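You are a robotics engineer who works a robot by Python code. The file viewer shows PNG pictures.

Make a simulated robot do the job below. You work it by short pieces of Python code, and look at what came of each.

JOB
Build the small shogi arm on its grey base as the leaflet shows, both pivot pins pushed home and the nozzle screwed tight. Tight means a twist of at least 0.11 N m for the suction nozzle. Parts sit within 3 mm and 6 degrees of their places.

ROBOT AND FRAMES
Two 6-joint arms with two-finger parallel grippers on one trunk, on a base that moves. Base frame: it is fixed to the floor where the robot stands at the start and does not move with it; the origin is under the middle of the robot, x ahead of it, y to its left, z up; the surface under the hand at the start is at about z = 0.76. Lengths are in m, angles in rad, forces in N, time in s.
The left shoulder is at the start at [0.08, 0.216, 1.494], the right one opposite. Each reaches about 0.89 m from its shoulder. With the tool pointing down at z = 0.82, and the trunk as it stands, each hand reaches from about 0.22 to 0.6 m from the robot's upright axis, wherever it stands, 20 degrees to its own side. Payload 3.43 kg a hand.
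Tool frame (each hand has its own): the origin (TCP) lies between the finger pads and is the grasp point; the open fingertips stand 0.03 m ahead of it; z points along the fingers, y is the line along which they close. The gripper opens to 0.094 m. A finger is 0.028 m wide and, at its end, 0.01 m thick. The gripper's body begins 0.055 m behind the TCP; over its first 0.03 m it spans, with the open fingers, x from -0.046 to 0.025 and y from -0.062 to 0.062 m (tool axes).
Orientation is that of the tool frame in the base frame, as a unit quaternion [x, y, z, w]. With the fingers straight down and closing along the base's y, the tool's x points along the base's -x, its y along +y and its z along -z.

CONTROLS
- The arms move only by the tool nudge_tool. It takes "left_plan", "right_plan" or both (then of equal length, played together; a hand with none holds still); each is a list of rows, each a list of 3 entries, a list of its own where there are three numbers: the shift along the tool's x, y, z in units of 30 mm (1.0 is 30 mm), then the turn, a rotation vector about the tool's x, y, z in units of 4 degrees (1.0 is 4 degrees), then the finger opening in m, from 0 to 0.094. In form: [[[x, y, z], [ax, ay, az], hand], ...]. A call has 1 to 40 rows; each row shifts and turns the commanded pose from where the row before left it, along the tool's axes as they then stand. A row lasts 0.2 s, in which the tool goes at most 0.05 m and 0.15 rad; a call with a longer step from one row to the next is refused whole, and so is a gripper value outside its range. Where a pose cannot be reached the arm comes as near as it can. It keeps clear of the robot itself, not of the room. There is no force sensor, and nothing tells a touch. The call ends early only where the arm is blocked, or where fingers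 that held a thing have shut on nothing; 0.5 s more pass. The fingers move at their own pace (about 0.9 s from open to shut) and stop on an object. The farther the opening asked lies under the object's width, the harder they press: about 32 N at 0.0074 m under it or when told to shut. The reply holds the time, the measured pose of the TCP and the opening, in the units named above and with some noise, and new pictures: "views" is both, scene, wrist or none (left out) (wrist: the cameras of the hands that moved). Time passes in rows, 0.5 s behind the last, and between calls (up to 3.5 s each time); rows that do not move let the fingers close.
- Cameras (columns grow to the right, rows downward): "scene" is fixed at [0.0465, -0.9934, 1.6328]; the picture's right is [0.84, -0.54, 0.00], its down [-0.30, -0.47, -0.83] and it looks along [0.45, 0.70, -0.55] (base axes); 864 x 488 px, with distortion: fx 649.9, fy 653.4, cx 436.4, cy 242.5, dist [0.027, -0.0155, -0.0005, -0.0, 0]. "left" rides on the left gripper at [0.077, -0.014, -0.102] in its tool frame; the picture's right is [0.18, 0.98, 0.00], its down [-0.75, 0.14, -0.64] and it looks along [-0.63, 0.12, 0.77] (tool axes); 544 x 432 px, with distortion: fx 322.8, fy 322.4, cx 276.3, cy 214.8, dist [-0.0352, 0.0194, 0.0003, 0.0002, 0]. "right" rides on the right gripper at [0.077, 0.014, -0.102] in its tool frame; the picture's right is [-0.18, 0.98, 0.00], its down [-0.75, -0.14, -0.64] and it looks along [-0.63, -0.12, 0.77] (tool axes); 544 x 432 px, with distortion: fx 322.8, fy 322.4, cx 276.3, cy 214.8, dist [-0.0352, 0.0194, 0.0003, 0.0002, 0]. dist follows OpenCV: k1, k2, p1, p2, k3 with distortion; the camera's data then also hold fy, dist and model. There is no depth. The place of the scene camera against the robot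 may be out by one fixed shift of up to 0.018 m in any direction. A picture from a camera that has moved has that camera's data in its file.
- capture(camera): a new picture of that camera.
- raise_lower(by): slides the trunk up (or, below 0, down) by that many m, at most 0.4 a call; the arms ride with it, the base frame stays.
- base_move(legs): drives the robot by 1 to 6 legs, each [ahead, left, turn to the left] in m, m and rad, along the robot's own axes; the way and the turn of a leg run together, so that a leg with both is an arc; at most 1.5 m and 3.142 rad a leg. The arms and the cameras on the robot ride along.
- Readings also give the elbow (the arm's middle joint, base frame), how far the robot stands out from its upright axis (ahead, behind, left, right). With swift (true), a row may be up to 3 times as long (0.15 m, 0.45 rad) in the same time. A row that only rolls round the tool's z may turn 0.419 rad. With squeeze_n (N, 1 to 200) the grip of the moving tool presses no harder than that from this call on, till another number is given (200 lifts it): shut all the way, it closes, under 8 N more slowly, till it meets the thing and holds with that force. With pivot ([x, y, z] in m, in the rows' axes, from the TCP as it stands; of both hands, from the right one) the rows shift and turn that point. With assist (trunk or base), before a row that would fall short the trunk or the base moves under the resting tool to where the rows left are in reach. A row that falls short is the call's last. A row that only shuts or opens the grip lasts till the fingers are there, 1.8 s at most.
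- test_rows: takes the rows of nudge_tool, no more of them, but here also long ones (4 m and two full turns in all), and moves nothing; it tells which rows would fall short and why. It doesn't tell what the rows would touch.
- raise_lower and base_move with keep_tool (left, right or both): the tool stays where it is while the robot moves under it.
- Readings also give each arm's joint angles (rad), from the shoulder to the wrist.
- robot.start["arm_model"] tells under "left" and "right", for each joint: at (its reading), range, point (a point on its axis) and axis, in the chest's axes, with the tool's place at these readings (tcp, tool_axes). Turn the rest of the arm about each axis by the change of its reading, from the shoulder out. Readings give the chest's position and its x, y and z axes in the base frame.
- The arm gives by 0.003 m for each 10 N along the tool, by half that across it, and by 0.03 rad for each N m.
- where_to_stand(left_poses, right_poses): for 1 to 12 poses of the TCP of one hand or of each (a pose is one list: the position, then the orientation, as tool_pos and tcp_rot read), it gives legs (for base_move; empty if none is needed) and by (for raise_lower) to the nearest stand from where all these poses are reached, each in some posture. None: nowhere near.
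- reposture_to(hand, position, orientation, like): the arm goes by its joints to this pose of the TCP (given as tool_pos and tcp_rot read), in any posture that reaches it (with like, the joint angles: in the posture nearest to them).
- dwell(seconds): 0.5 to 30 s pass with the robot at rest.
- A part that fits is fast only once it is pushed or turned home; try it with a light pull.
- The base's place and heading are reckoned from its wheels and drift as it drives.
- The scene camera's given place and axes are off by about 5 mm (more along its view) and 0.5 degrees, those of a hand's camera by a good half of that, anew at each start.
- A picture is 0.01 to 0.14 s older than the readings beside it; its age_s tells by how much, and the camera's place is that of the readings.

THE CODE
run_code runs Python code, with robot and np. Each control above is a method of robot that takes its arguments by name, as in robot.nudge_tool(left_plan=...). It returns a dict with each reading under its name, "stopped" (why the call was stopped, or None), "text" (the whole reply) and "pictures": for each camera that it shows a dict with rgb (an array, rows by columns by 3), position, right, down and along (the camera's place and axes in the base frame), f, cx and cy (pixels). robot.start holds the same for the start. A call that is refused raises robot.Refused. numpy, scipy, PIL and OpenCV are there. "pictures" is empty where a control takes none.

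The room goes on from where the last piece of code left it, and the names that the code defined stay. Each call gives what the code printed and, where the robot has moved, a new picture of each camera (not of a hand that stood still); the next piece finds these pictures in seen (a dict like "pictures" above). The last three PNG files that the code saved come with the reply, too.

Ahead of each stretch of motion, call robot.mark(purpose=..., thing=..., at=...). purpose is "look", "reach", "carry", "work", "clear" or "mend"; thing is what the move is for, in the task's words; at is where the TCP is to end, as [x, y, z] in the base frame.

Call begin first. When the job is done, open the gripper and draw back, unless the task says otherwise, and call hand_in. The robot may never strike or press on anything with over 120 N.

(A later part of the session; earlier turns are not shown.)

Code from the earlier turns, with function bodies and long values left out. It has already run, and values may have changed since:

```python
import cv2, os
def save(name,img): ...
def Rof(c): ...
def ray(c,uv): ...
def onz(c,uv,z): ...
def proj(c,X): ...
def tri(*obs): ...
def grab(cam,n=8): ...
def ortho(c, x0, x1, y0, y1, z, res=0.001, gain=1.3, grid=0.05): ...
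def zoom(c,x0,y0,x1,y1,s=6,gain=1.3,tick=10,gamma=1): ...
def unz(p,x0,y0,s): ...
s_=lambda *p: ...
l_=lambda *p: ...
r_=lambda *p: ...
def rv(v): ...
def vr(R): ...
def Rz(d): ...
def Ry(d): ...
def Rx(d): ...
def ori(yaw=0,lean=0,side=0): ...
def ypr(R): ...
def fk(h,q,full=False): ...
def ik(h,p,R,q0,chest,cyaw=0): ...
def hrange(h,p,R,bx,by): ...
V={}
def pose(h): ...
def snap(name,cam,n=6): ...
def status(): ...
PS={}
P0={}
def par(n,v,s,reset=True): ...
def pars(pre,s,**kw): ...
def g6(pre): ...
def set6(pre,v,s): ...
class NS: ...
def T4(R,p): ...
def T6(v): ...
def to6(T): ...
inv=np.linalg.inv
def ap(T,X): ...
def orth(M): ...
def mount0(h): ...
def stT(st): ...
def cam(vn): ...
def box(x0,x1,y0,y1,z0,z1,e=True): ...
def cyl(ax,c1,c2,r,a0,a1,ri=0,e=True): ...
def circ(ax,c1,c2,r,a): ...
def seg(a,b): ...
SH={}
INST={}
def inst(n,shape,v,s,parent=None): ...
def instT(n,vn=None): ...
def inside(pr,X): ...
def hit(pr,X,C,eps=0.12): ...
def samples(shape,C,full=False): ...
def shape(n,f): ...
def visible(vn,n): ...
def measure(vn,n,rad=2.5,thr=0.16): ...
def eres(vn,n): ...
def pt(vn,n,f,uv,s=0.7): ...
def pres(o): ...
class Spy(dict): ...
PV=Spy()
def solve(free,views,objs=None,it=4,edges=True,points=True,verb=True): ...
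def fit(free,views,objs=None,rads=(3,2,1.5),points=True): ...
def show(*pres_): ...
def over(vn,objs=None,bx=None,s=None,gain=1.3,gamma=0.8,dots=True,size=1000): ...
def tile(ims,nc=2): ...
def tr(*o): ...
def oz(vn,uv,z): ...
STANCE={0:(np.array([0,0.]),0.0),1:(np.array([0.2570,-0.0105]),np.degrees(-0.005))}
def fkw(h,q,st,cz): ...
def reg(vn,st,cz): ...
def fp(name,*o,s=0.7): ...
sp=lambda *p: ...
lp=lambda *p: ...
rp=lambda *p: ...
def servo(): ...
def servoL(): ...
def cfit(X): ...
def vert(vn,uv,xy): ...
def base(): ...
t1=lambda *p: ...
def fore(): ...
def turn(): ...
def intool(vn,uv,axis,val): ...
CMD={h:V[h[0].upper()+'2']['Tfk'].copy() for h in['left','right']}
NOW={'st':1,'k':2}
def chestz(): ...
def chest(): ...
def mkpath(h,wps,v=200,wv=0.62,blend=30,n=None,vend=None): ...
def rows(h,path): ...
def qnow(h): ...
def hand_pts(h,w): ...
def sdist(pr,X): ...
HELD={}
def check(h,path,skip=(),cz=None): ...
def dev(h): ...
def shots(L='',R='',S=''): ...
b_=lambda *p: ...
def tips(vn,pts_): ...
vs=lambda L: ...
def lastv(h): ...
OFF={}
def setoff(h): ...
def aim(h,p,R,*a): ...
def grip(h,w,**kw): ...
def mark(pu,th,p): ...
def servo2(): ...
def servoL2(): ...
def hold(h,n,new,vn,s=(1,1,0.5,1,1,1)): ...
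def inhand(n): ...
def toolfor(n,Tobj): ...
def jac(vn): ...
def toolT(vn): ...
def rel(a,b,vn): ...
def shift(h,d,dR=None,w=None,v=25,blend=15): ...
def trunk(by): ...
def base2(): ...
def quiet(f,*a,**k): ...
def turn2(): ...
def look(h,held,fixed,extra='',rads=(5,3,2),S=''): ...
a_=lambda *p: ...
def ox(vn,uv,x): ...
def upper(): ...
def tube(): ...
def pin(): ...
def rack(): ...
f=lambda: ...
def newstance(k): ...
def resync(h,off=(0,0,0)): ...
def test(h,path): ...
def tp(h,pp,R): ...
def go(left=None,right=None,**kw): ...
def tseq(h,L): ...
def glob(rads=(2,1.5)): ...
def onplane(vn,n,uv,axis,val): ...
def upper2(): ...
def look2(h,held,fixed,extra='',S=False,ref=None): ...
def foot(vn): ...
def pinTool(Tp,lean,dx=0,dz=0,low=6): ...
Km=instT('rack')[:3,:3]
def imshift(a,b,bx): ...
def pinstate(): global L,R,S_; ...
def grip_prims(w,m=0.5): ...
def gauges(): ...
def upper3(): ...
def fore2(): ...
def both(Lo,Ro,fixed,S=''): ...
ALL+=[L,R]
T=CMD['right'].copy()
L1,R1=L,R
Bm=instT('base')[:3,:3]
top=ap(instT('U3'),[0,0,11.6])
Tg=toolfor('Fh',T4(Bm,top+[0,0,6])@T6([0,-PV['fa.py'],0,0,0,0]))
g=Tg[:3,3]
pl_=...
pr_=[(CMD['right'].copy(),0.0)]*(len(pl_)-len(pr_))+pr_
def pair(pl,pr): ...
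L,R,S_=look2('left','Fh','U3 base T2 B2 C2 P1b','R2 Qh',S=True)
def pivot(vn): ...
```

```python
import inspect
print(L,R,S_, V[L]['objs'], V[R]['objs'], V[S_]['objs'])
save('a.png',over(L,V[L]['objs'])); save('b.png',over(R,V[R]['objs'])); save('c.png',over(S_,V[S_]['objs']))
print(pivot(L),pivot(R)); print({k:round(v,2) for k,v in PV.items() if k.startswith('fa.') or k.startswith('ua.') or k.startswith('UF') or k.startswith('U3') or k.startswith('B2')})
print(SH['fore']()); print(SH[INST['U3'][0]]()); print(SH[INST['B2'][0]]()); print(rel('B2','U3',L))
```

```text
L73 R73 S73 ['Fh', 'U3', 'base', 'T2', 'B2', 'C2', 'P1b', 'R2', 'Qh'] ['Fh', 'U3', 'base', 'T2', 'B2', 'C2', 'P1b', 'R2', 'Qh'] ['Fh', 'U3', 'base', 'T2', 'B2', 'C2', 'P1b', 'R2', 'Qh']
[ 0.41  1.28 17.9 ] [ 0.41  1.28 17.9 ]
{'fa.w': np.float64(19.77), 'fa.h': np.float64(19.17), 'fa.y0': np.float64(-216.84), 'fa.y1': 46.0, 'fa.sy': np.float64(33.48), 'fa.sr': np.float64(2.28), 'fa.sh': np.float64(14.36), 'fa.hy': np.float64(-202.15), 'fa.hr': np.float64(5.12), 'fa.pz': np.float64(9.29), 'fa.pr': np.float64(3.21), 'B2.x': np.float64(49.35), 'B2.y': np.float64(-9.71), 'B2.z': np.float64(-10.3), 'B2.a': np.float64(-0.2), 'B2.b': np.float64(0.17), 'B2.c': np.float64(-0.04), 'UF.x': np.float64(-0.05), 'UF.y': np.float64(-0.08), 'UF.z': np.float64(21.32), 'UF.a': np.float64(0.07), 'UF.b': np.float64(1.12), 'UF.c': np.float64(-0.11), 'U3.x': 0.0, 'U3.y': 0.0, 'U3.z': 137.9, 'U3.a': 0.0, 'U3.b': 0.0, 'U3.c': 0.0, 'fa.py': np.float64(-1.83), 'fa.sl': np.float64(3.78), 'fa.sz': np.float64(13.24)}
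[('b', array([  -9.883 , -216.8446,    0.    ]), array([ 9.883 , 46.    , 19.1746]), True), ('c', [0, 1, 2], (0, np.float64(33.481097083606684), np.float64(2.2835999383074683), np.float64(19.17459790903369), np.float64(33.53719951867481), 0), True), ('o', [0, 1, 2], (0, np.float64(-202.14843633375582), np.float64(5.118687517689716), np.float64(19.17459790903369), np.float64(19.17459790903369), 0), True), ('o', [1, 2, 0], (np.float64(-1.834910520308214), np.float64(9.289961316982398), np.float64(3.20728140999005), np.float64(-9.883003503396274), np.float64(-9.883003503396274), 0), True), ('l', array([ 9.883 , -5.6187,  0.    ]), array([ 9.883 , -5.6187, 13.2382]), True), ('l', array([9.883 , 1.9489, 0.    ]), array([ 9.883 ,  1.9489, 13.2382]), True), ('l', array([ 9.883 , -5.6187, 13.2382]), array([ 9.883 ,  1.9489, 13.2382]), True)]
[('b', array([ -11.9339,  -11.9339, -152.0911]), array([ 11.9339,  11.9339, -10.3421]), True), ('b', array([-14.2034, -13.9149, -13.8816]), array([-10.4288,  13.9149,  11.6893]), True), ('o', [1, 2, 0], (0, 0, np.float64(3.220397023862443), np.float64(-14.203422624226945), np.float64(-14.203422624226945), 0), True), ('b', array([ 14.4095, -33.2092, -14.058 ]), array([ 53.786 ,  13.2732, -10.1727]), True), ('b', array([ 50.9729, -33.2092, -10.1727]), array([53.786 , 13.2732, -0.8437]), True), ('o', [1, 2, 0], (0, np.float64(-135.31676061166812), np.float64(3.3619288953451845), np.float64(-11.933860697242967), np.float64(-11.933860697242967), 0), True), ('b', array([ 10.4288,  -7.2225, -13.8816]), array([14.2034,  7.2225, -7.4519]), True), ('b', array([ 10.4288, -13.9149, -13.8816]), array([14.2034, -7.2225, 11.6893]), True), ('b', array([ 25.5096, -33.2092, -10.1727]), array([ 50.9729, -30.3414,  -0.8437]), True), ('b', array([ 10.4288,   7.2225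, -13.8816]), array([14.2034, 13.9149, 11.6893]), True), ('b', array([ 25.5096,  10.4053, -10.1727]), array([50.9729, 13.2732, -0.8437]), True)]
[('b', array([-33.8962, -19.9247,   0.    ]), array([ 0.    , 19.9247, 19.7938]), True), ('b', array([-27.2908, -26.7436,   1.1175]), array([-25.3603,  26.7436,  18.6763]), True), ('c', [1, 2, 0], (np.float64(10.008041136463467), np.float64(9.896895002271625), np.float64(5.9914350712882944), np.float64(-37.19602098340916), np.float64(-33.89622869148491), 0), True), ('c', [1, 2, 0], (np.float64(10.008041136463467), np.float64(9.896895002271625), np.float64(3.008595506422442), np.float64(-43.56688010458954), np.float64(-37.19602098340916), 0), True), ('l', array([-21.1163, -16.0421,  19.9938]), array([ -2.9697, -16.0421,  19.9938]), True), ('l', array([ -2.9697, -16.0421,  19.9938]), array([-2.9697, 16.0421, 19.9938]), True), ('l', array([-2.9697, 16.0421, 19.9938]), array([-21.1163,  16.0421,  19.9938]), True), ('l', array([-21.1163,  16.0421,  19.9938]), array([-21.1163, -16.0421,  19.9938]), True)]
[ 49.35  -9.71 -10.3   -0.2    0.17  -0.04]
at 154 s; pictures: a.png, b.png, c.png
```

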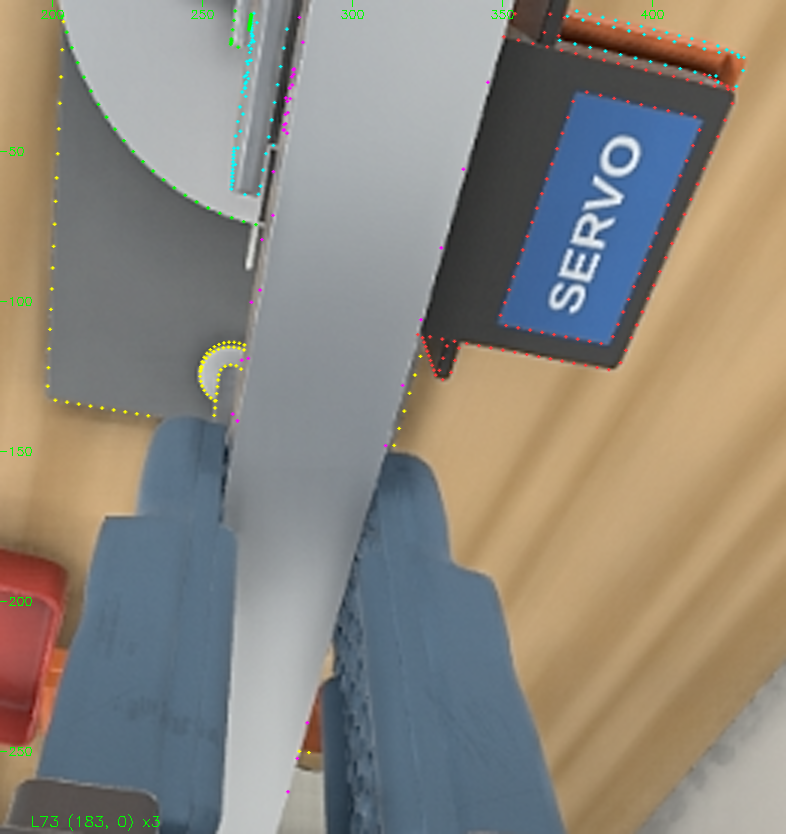

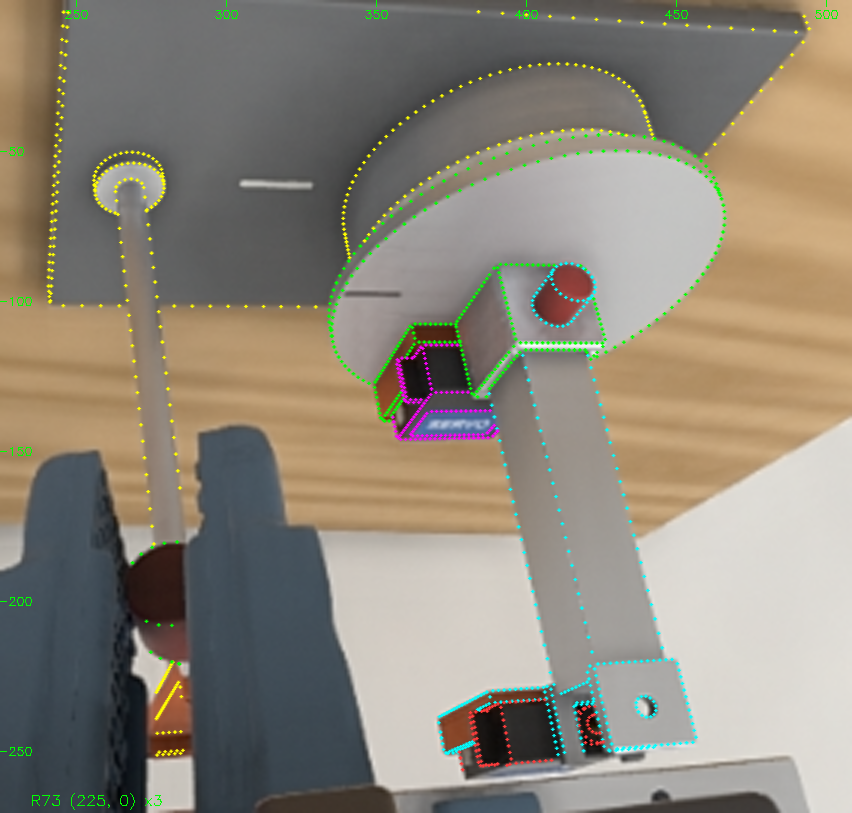

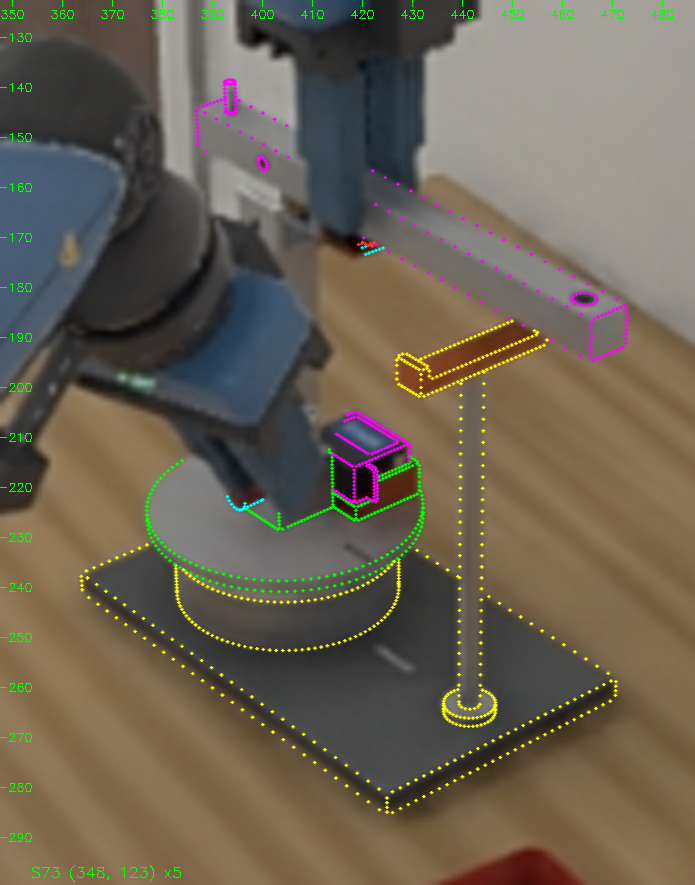

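```python
print(V[L].keys())
cL=cam(L);cR=cam(R)
print(cL.keys())
save('a.png',zoom(cL,0,0,544,432,2)); save('b.png',zoom(cR,340,200,544,340,5))
print(rel('Fh','U3',L), rel('Fh','base',L), rel('U3','base',L), rel('T2','base',L))
```

```text
dict_keys(['position', 'right', 'down', 'along', 'f', 'cx', 'cy', 'fy', 'dist', 'model', 'age_s', 'rgb', 'sd', 'cam', 'name', 'base', 'chest', 'p', 'R', 'q', 'w', 'st', 'objs', 'tools', 'Tfk', 'Trd', 'Tcm', 'T', 'J', 'sq'])
dict_keys(['position', 'right', 'down', 'along', 'f', 'fy', 'cx', 'cy', 'dist', 'rgb'])
[ 0.4   3.11 17.89 -0.21 -1.16  0.35] [  3.23   3.28 229.52  -0.18  -0.03   0.34] [  2.48   0.17 211.64   0.02   1.12  -0.02] [-0.17  0.28 52.45 -0.04  0.    0.09]
at 154 s; pictures: a.png, b.png
```

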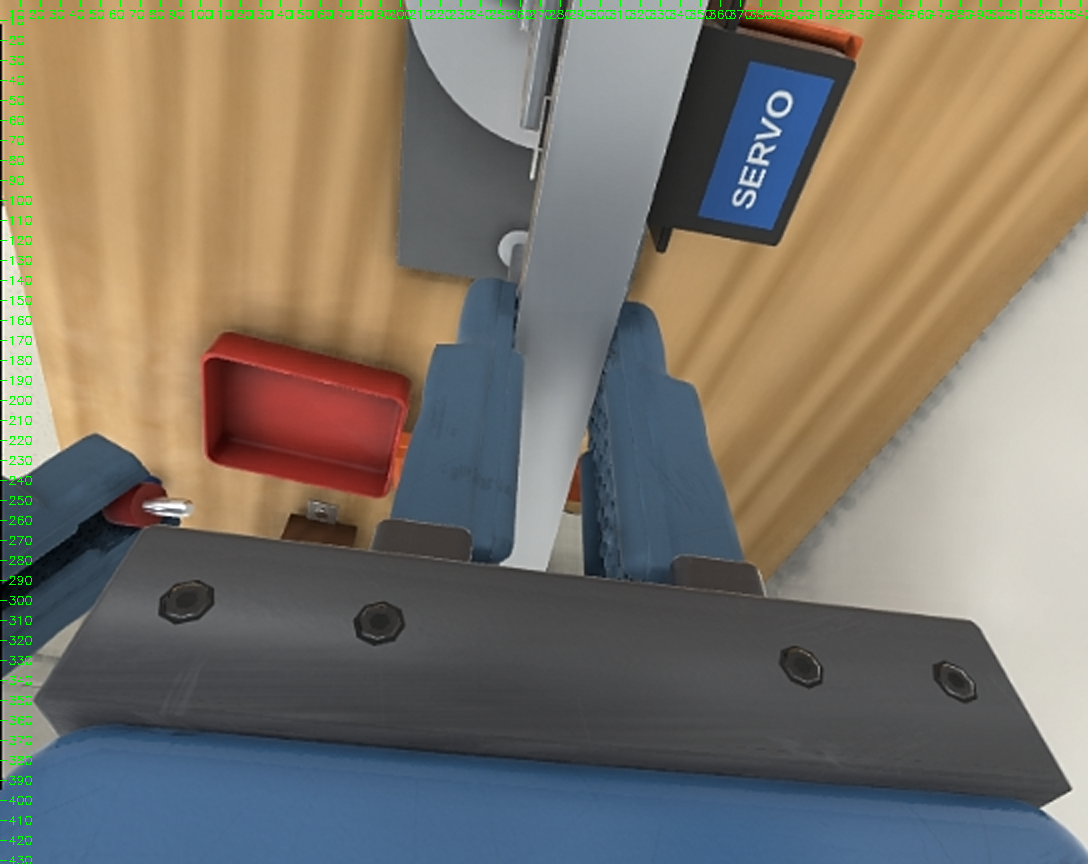

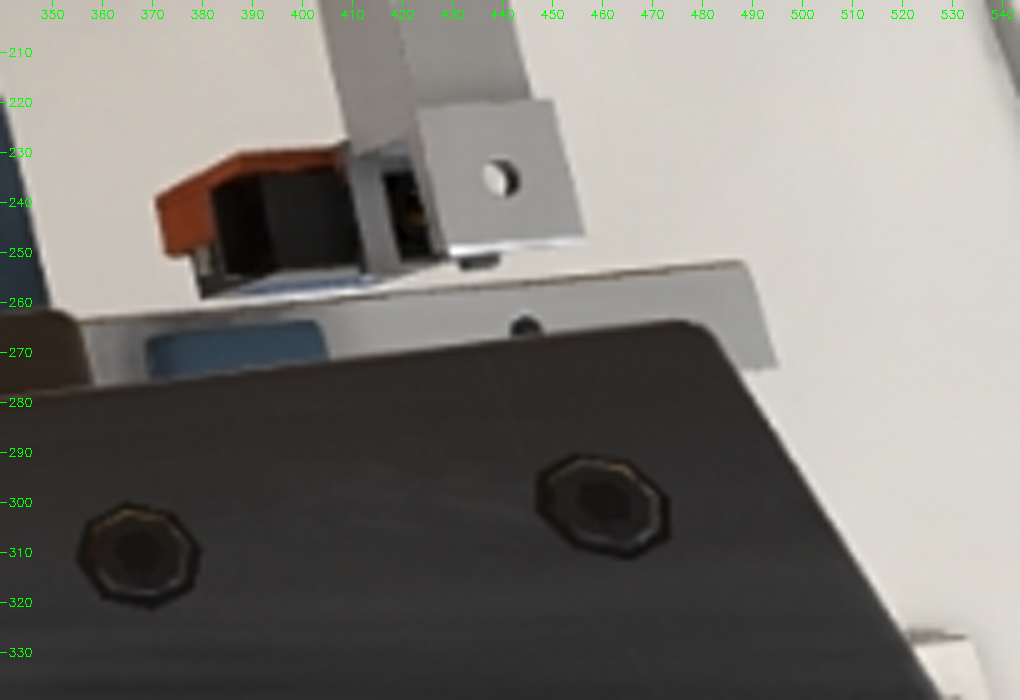

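```python
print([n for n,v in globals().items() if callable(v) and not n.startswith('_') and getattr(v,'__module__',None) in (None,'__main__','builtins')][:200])
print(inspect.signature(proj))
def chk_hole(vn):
    c=cam(vn); T=instT('Fh',vn)
    a=np.linspace(0,2*np.pi,16,endpoint=False)
    P=np.c_[np.full(16,-PV['fa.w']/2),PV['fa.py']+3.2*np.cos(a),PV['fa.pz']+3.2*np.sin(a)]
    E=np.r_[P,np.linspace([-9.9,-60,0],[-9.9,46,0],20),np.linspace([-9.9,46,0],[-9.9,46,19],5)]
    uv=proj(c,ap(T,E)); im=zoom(c,380,200,520,300,8)
    for u,v in uv: cv2.circle(im,(int((u-380+.5)*8),int((v-200+.5)*8)),2,(255,0,255),-1)
    return im
save('a.png',chk_hole(R))
```

```text
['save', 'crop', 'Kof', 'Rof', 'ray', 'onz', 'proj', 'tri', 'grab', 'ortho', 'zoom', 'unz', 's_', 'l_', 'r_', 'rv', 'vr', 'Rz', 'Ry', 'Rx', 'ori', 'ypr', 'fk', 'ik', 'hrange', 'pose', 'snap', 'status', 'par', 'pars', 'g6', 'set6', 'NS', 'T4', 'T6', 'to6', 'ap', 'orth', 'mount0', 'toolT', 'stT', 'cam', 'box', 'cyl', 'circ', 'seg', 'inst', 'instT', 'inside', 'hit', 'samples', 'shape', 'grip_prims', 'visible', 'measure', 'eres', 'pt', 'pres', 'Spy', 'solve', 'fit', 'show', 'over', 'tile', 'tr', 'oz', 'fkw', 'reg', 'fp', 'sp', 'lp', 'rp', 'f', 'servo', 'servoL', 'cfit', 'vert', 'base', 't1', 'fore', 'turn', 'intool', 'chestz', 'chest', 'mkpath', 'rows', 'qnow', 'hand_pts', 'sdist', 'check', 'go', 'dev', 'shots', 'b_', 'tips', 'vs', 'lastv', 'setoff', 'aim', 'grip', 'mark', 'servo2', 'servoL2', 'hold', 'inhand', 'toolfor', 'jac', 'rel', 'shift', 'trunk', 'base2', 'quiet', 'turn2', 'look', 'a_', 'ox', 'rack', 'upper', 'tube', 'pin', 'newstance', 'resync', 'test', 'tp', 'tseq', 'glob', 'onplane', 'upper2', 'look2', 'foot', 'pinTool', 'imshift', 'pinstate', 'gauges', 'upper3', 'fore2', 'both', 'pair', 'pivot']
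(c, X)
at 154 s; pictures: a.png
```

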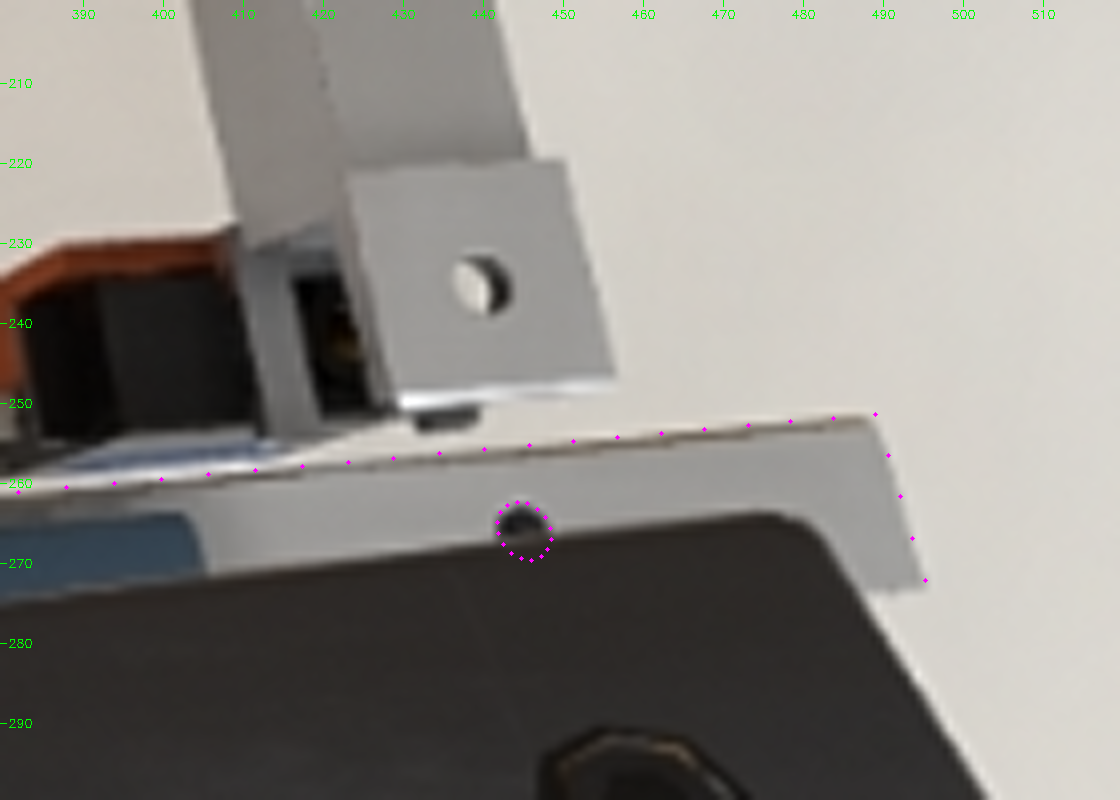

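```python
def foreT(piv,yaw=0.0):
    # forearm pose with pivot-bottom at piv (U3 frame), level, yaw relative to base
    Rr=instT('base')[:3,:3]@Rz(yaw); p=ap(instT('U3'),np.array(piv,float))
    return T4(Rr,p-Rr@np.array([0,PV['fa.py'],0]))
def move_held(h,n,Tobj,v=15,w=None):
    vn=lastv(h); D=Tobj@inv(instT(n,vn)); Tt=D@toolT(vn); T0=toolT(vn)
    return (CMD[h][:3,3]+Tt[:3,3]-T0[:3,3], D[:3,:3]@CMD[h][:3,:3], w, v)
print(lastv('left'),lastv('right'))
wp=move_held('left','Fh',foreT([-0.1,0.1,13.0]))
print(wp[0]-CMD['left'][:3,3], np.degrees(vr(wp[1]@CMD['left'][:3,:3].T)))
p=mkpath('left',[wp],blend=15); print(len(p))
mark('carry','forearm',CMD['left'][:3,3]+[-2.5,-1.5,-28])
go(left=p)
OBJ='Fh U3 base T2 B2 C2 P1b R2 Qh'
L,R,S_=both(OBJ,OBJ,'U3 base T2 B2 C2 P1b R2',OBJ)
print(pivot(L),rel('Fh','base',L))
save('a.png',chk_hole(R)); save('b.png',over(L,['Fh','U3','B2'],bx=(240,0,380,110),s=7))
```

```text
L73 R73
[-0.7325 -1.4006 -5.0758] [ 0.1783  0.0598 -0.3352]
3
t 155.8 left cmd [ 700.6  117.  1017.3] [-82.5  -0.3   0.2] fk-cmd [-1.5  1.7  3.5] [-0.29 -0.19  0.37] rd-cmd [0.  1.6 3.4] [-0.17 -0.18  0.32] w 0.0198 cz 1.5075
shots 74
L74/U3:101,0.40 L74/base:78,0.22 L74/T2:45,0.13 L74/B2:149,0.21 R74/U3:268,0.17 R74/base:321,0.30 R74/T2:336,0.18 R74/B2:86,0.26 R74/C2:142,0.30 R74/P1b:47,0.23 R74/R2:31,0.19
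vL74 x=0.52(0.11) y=0.04(0.07) z=0.05(0.18) a=-0.04(0.04) b=-0.03(0.04) c=0.03(0.06)
vR74 x=-0.86(0.26) y=-0.20(0.19) z=-0.83(0.21) a=0.01(0.04) b=0.04(0.05) c=0.02(0.06)
[ 0.11 -0.64 14.11] [  2.88   1.36 225.74  -0.14  -0.1   -0.13]
at 156 s; pictures: scene, left, a.png, b.png
```

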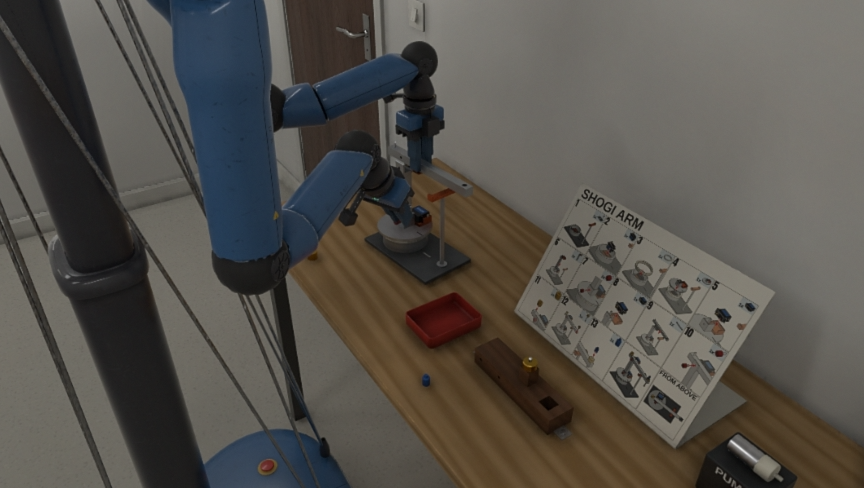

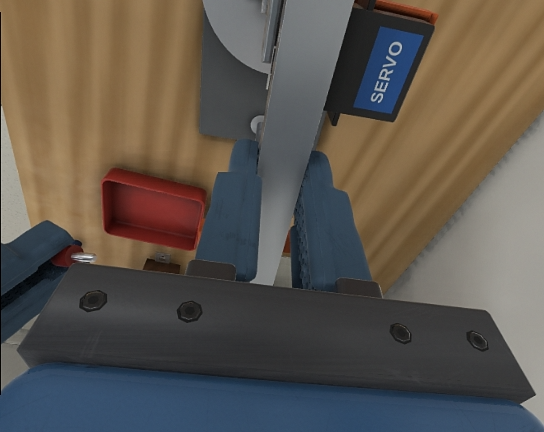

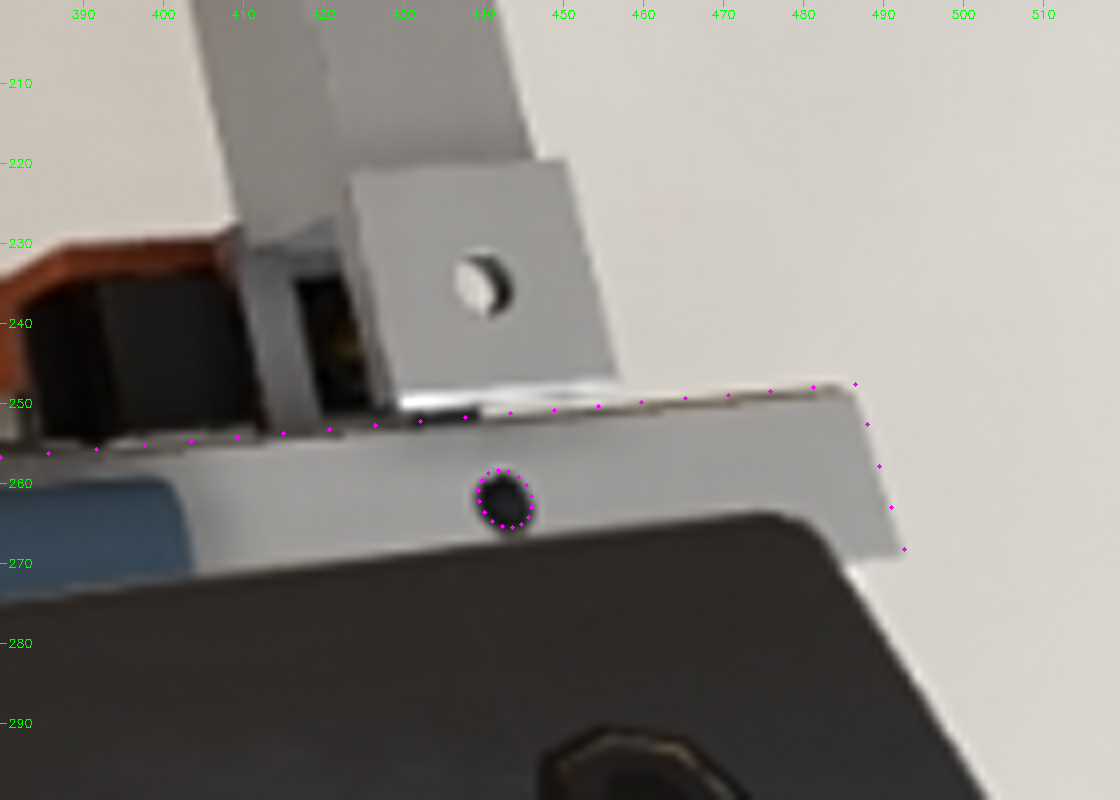

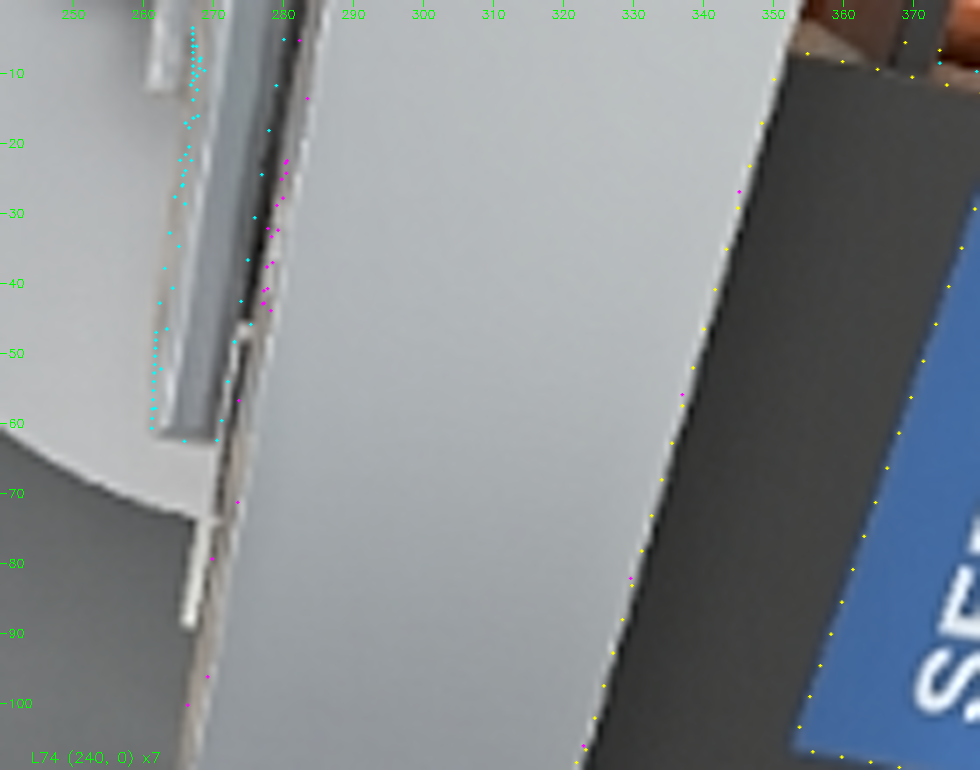

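```python
wp=move_held('left','Fh',foreT([-0.1,-0.1,4.5],yaw=-0.1))
print(wp[0]-CMD['left'][:3,3])
p=mkpath('left',[(wp[0],None,None,18)],blend=15); print(len(p))
go(left=p)
L,R,S_=both(OBJ,OBJ,'U3 base T2 B2 C2 P1b R2',OBJ)
print(pivot(L),rel('Fh','base',L))
save('a.png',chk_hole(R)); save('b.png',over(L,['Fh','U3','B2'],bx=(240,0,380,110),s=7))
```

```text
[-0.3774  0.4163 -9.739 ]
4
t 156.9 left cmd [ 700.2  117.4 1007.6] [-82.5  -0.3   0.2] fk-cmd [-2.   1.9  2.1] [-0.28 -0.13  0.37] rd-cmd [0.5 2.2 0.8] [-0.18 -0.02  0.32] w 0.0198 cz 1.5075
shots 75
L75/U3:128,0.22 L75/base:69,0.21 L75/T2:49,0.31 L75/B2:166,0.15 R75/U3:232,0.15 R75/base:323,0.31 R75/T2:335,0.18 R75/B2:39,0.45 R75/C2:142,0.33 R75/P1b:47,0.26 R75/R2:31,0.21
vL75 x=0.81(0.09) y=0.08(0.06) z=-0.25(0.15) a=-0.09(0.04) b=0.01(0.04) c=0.01(0.06)
vR75 x=-0.86(0.26) y=-0.30(0.19) z=-0.80(0.20) a=0.04(0.04) b=0.06(0.05) c=0.02(0.06)
[-0.21  0.11  2.68] [  2.33   2.11 214.32  -0.16   0.    -0.16]
at 157 s; pictures: scene, left, a.png, b.png
```

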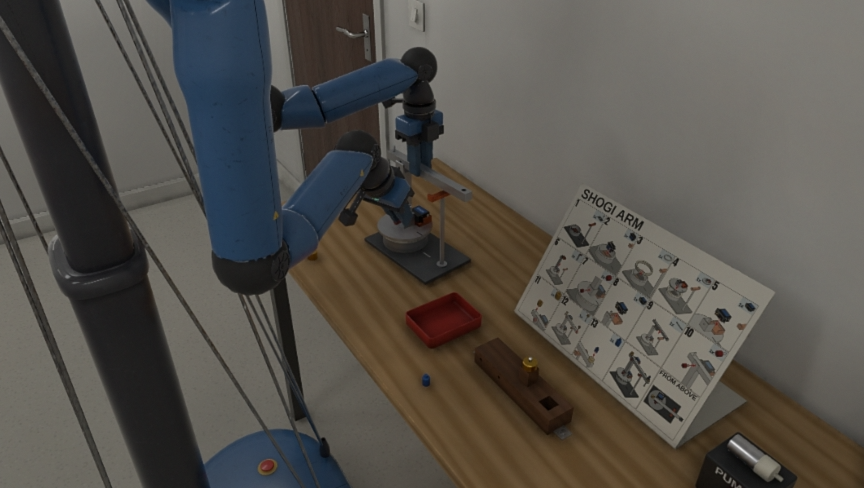

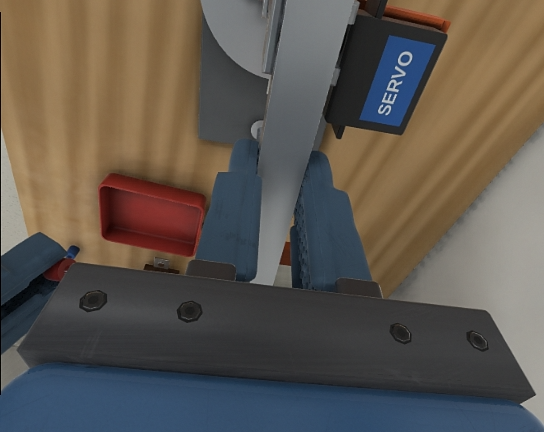

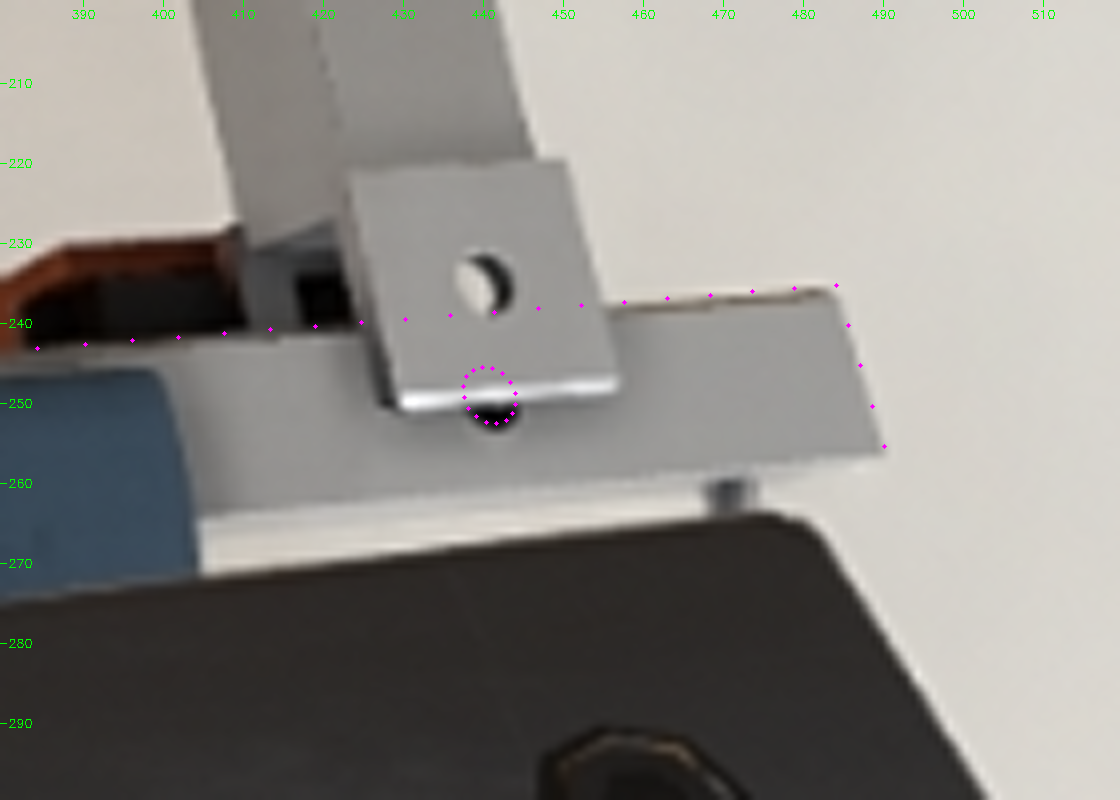

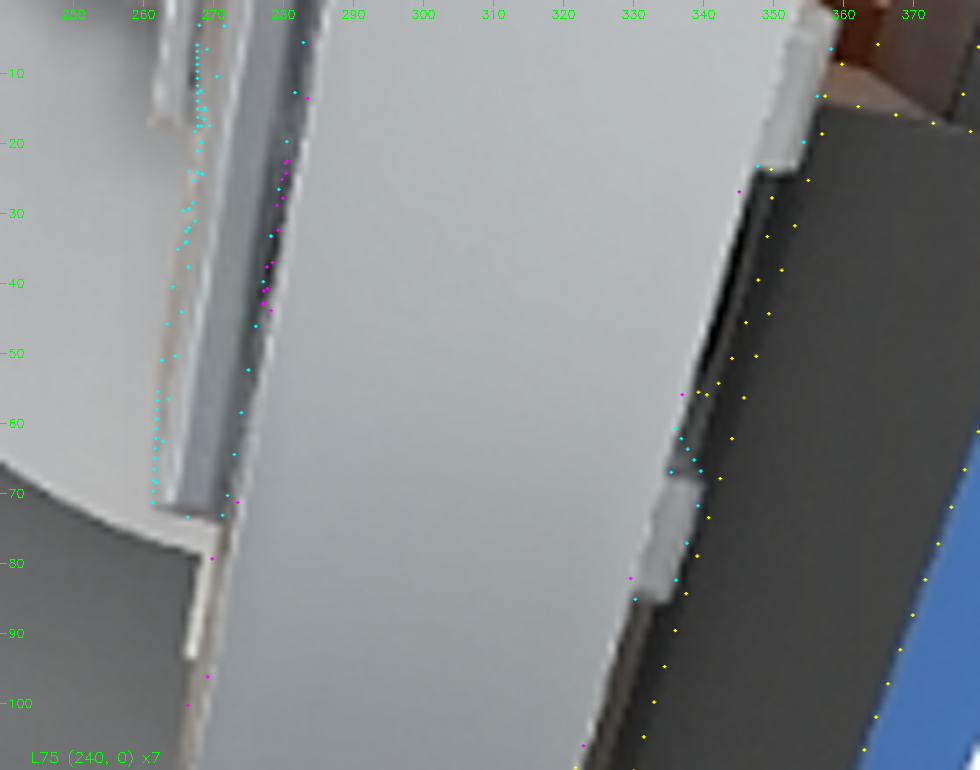

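```python
p=shift('left',Bm@np.array([-0.1,0,-7.0]),v=15); print(len(p))
go(left=p)
L,R,S_=both(OBJ,OBJ,'U3 base T2 B2 C2 P1b R2',OBJ)
print(pivot(L),rel('Fh','base',L))
save('a.png',chk_hole(R)); save('b.png',over(L,['Fh','U3','B2'],bx=(240,0,460,140),s=5))
```

```text
4
t 157.9 left cmd [ 700.1  117.4 1000.6] [-82.5  -0.3   0.2] fk-cmd [-2.2  1.5  2.4] [-0.28 -0.14  0.36] rd-cmd [-0.9  1.7  1.3] [-0.18 -0.02  0.32] w 0.0198 cz 1.5075
shots 76
L76/U3:139,0.39 L76/base:64,0.15 L76/T2:49,0.34 L76/B2:181,0.16 R76/U3:211,0.14 R76/base:312,0.30 R76/T2:336,0.19 R76/B2:13,0.56 R76/C2:141,0.29 R76/P1b:47,0.22 R76/R2:31,0.22
vL76 x=1.02(0.09) y=0.13(0.06) z=0.14(0.15) a=-0.10(0.04) b=0.08(0.04) c=-0.01(0.06)
vR76 x=-0.70(0.26) y=-0.41(0.19) z=-0.69(0.21) a=0.05(0.04) b=0.11(0.05) c=0.03(0.06)
[-0.24 -0.23 -3.69] [  2.18   1.78 207.95  -0.16   0.07  -0.18]
at 158 s; pictures: scene, left, a.png, b.png
```

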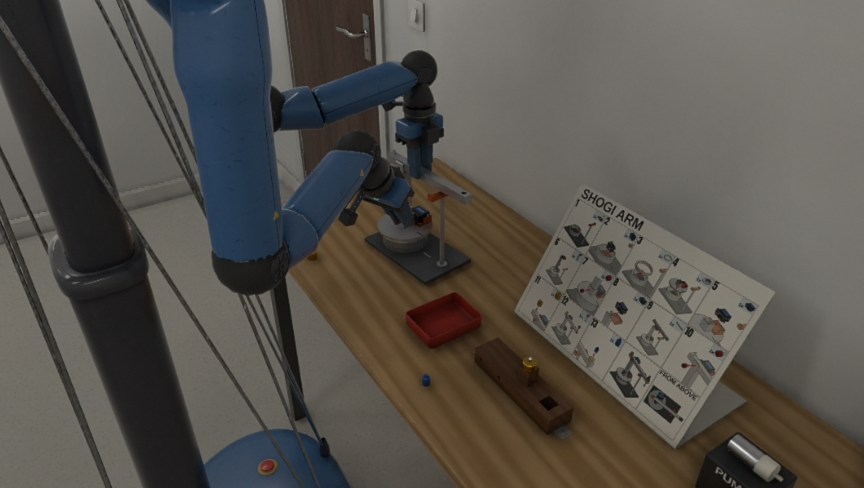

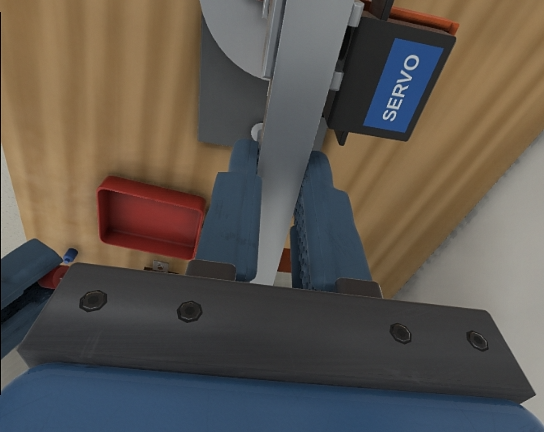

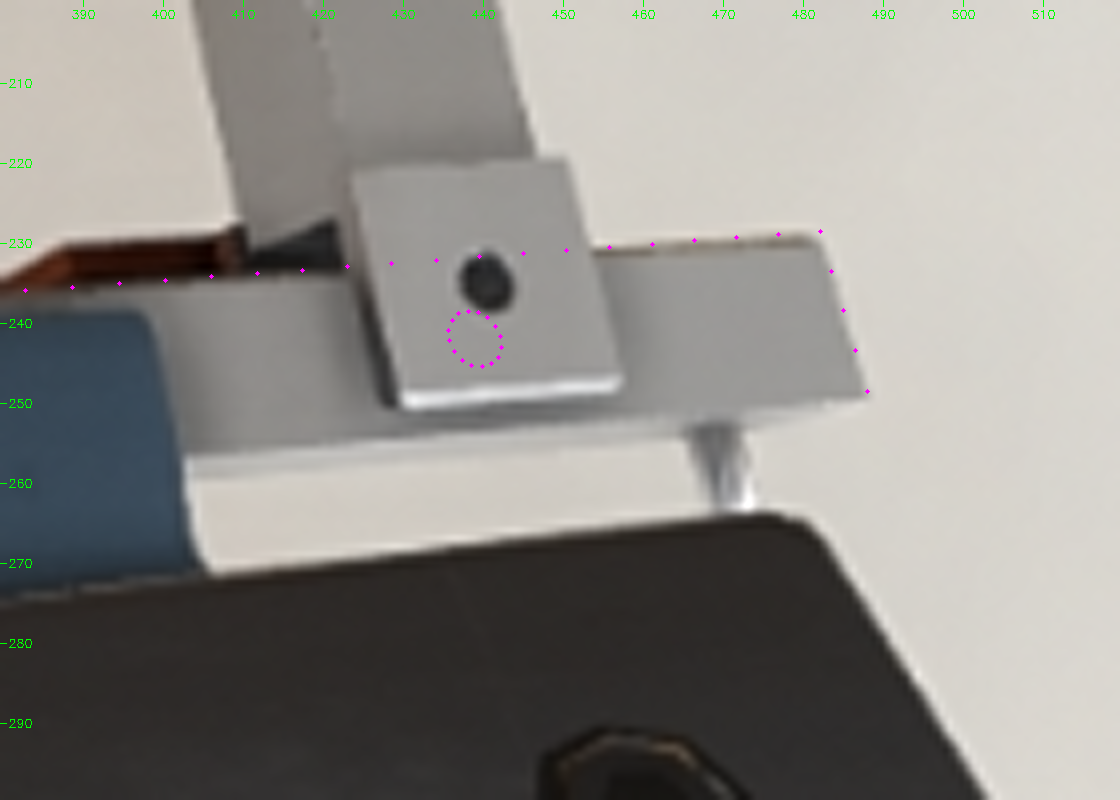

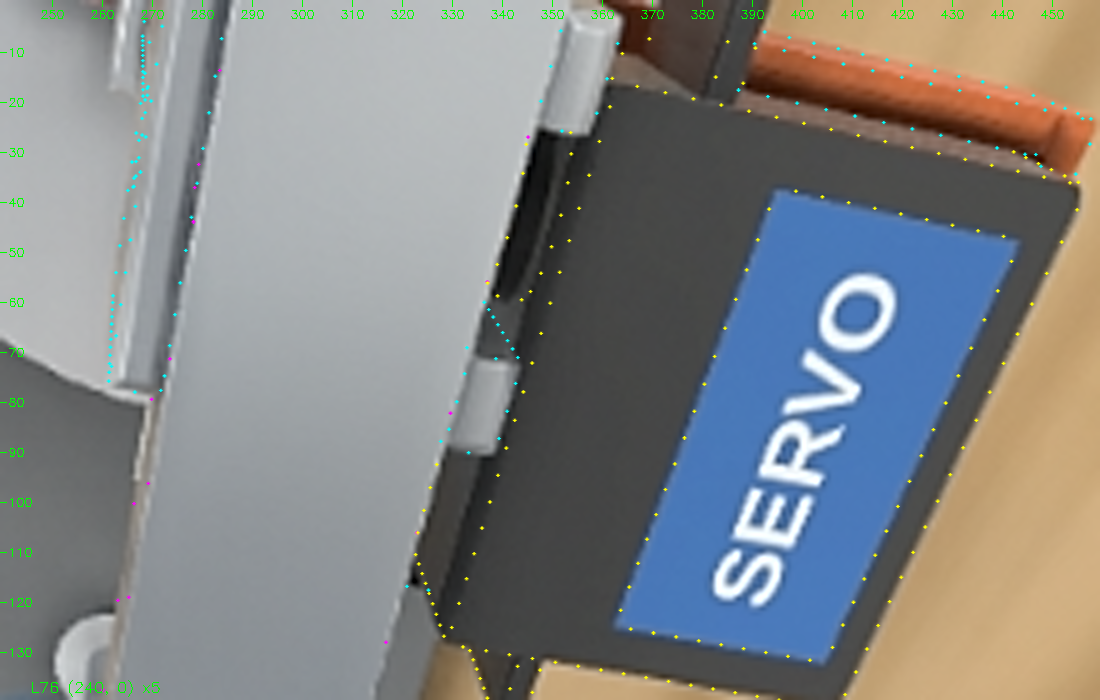

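```python
p=shift('left',Bm@np.array([-1.6,0.2,-6.9]),v=15); print(len(p))
go(left=p)
L,R,S_=both(OBJ,OBJ,'base T2 C2 P1b R2',OBJ)
PS['UF.b']=2;PS['UF.a']=1
fit(['UF.a','UF.b']+vs([L,R]),[L,R],'U3 base T2 B2 C2 P1b R2'.split(),rads=(5,3,2,1.5)); show('UF')
print(pivot(L),rel('Fh','base',L),rel('U3','base',L))
save('a.png',chk_hole(R)); save('b.png',over(L,['Fh','U3','B2'],bx=(240,0,480,160),s=4)); save('c.png',over(S_,['Fh','base'],bx=(380,130,490,220),s=9))
```

```text
4
t 158.9 left cmd [698.5 117.4 993.7] [-82.5  -0.3   0.2] fk-cmd [-1.4  1.7  2.4] [-0.27 -0.08  0.48] rd-cmd [2.1 1.1 2.6] [-0.17 -0.18  0.32] w 0.0199 cz 1.5075
shots 77
L77/base:60,0.39 L77/T2:48,0.12 R77/base:303,0.29 R77/T2:334,0.19 R77/C2:140,0.32 R77/P1b:47,0.31 R77/R2:31,0.22
vL77 x=0.95(0.25) y=-0.50(0.35) z=0.41(0.56) a=-0.02(0.07) b=-0.05(0.07) c=0.03(0.07)
vR77 x=-0.86(0.31) y=-0.27(0.22) z=-0.65(0.25) a=0.01(0.04) b=0.07(0.06) c=0.03(0.06)
L77/base:59,0.34 L77/T2:47,0.13 R77/base:303,0.29 R77/T2:334,0.18 R77/C2:139,0.34 R77/P1b:47,0.34 R77/R2:31,0.22 L77/U3:155,0.33 L77/B2:193,0.18 R77/U3:159,0.12
UF x=-0.05(0.21) y=-0.08(0.21) z=21.32(0.25) a=0.11(0.08) b=0.69(0.08) c=-0.11(0.17)
[-0.11 -0.51 -9.92] [  1.21   1.4  201.73  -0.06  -0.02  -0.09] [  1.44   0.07 211.65   0.06   0.69  -0.02]
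at 159 s; pictures: scene, left, a.png, b.png, c.png
```

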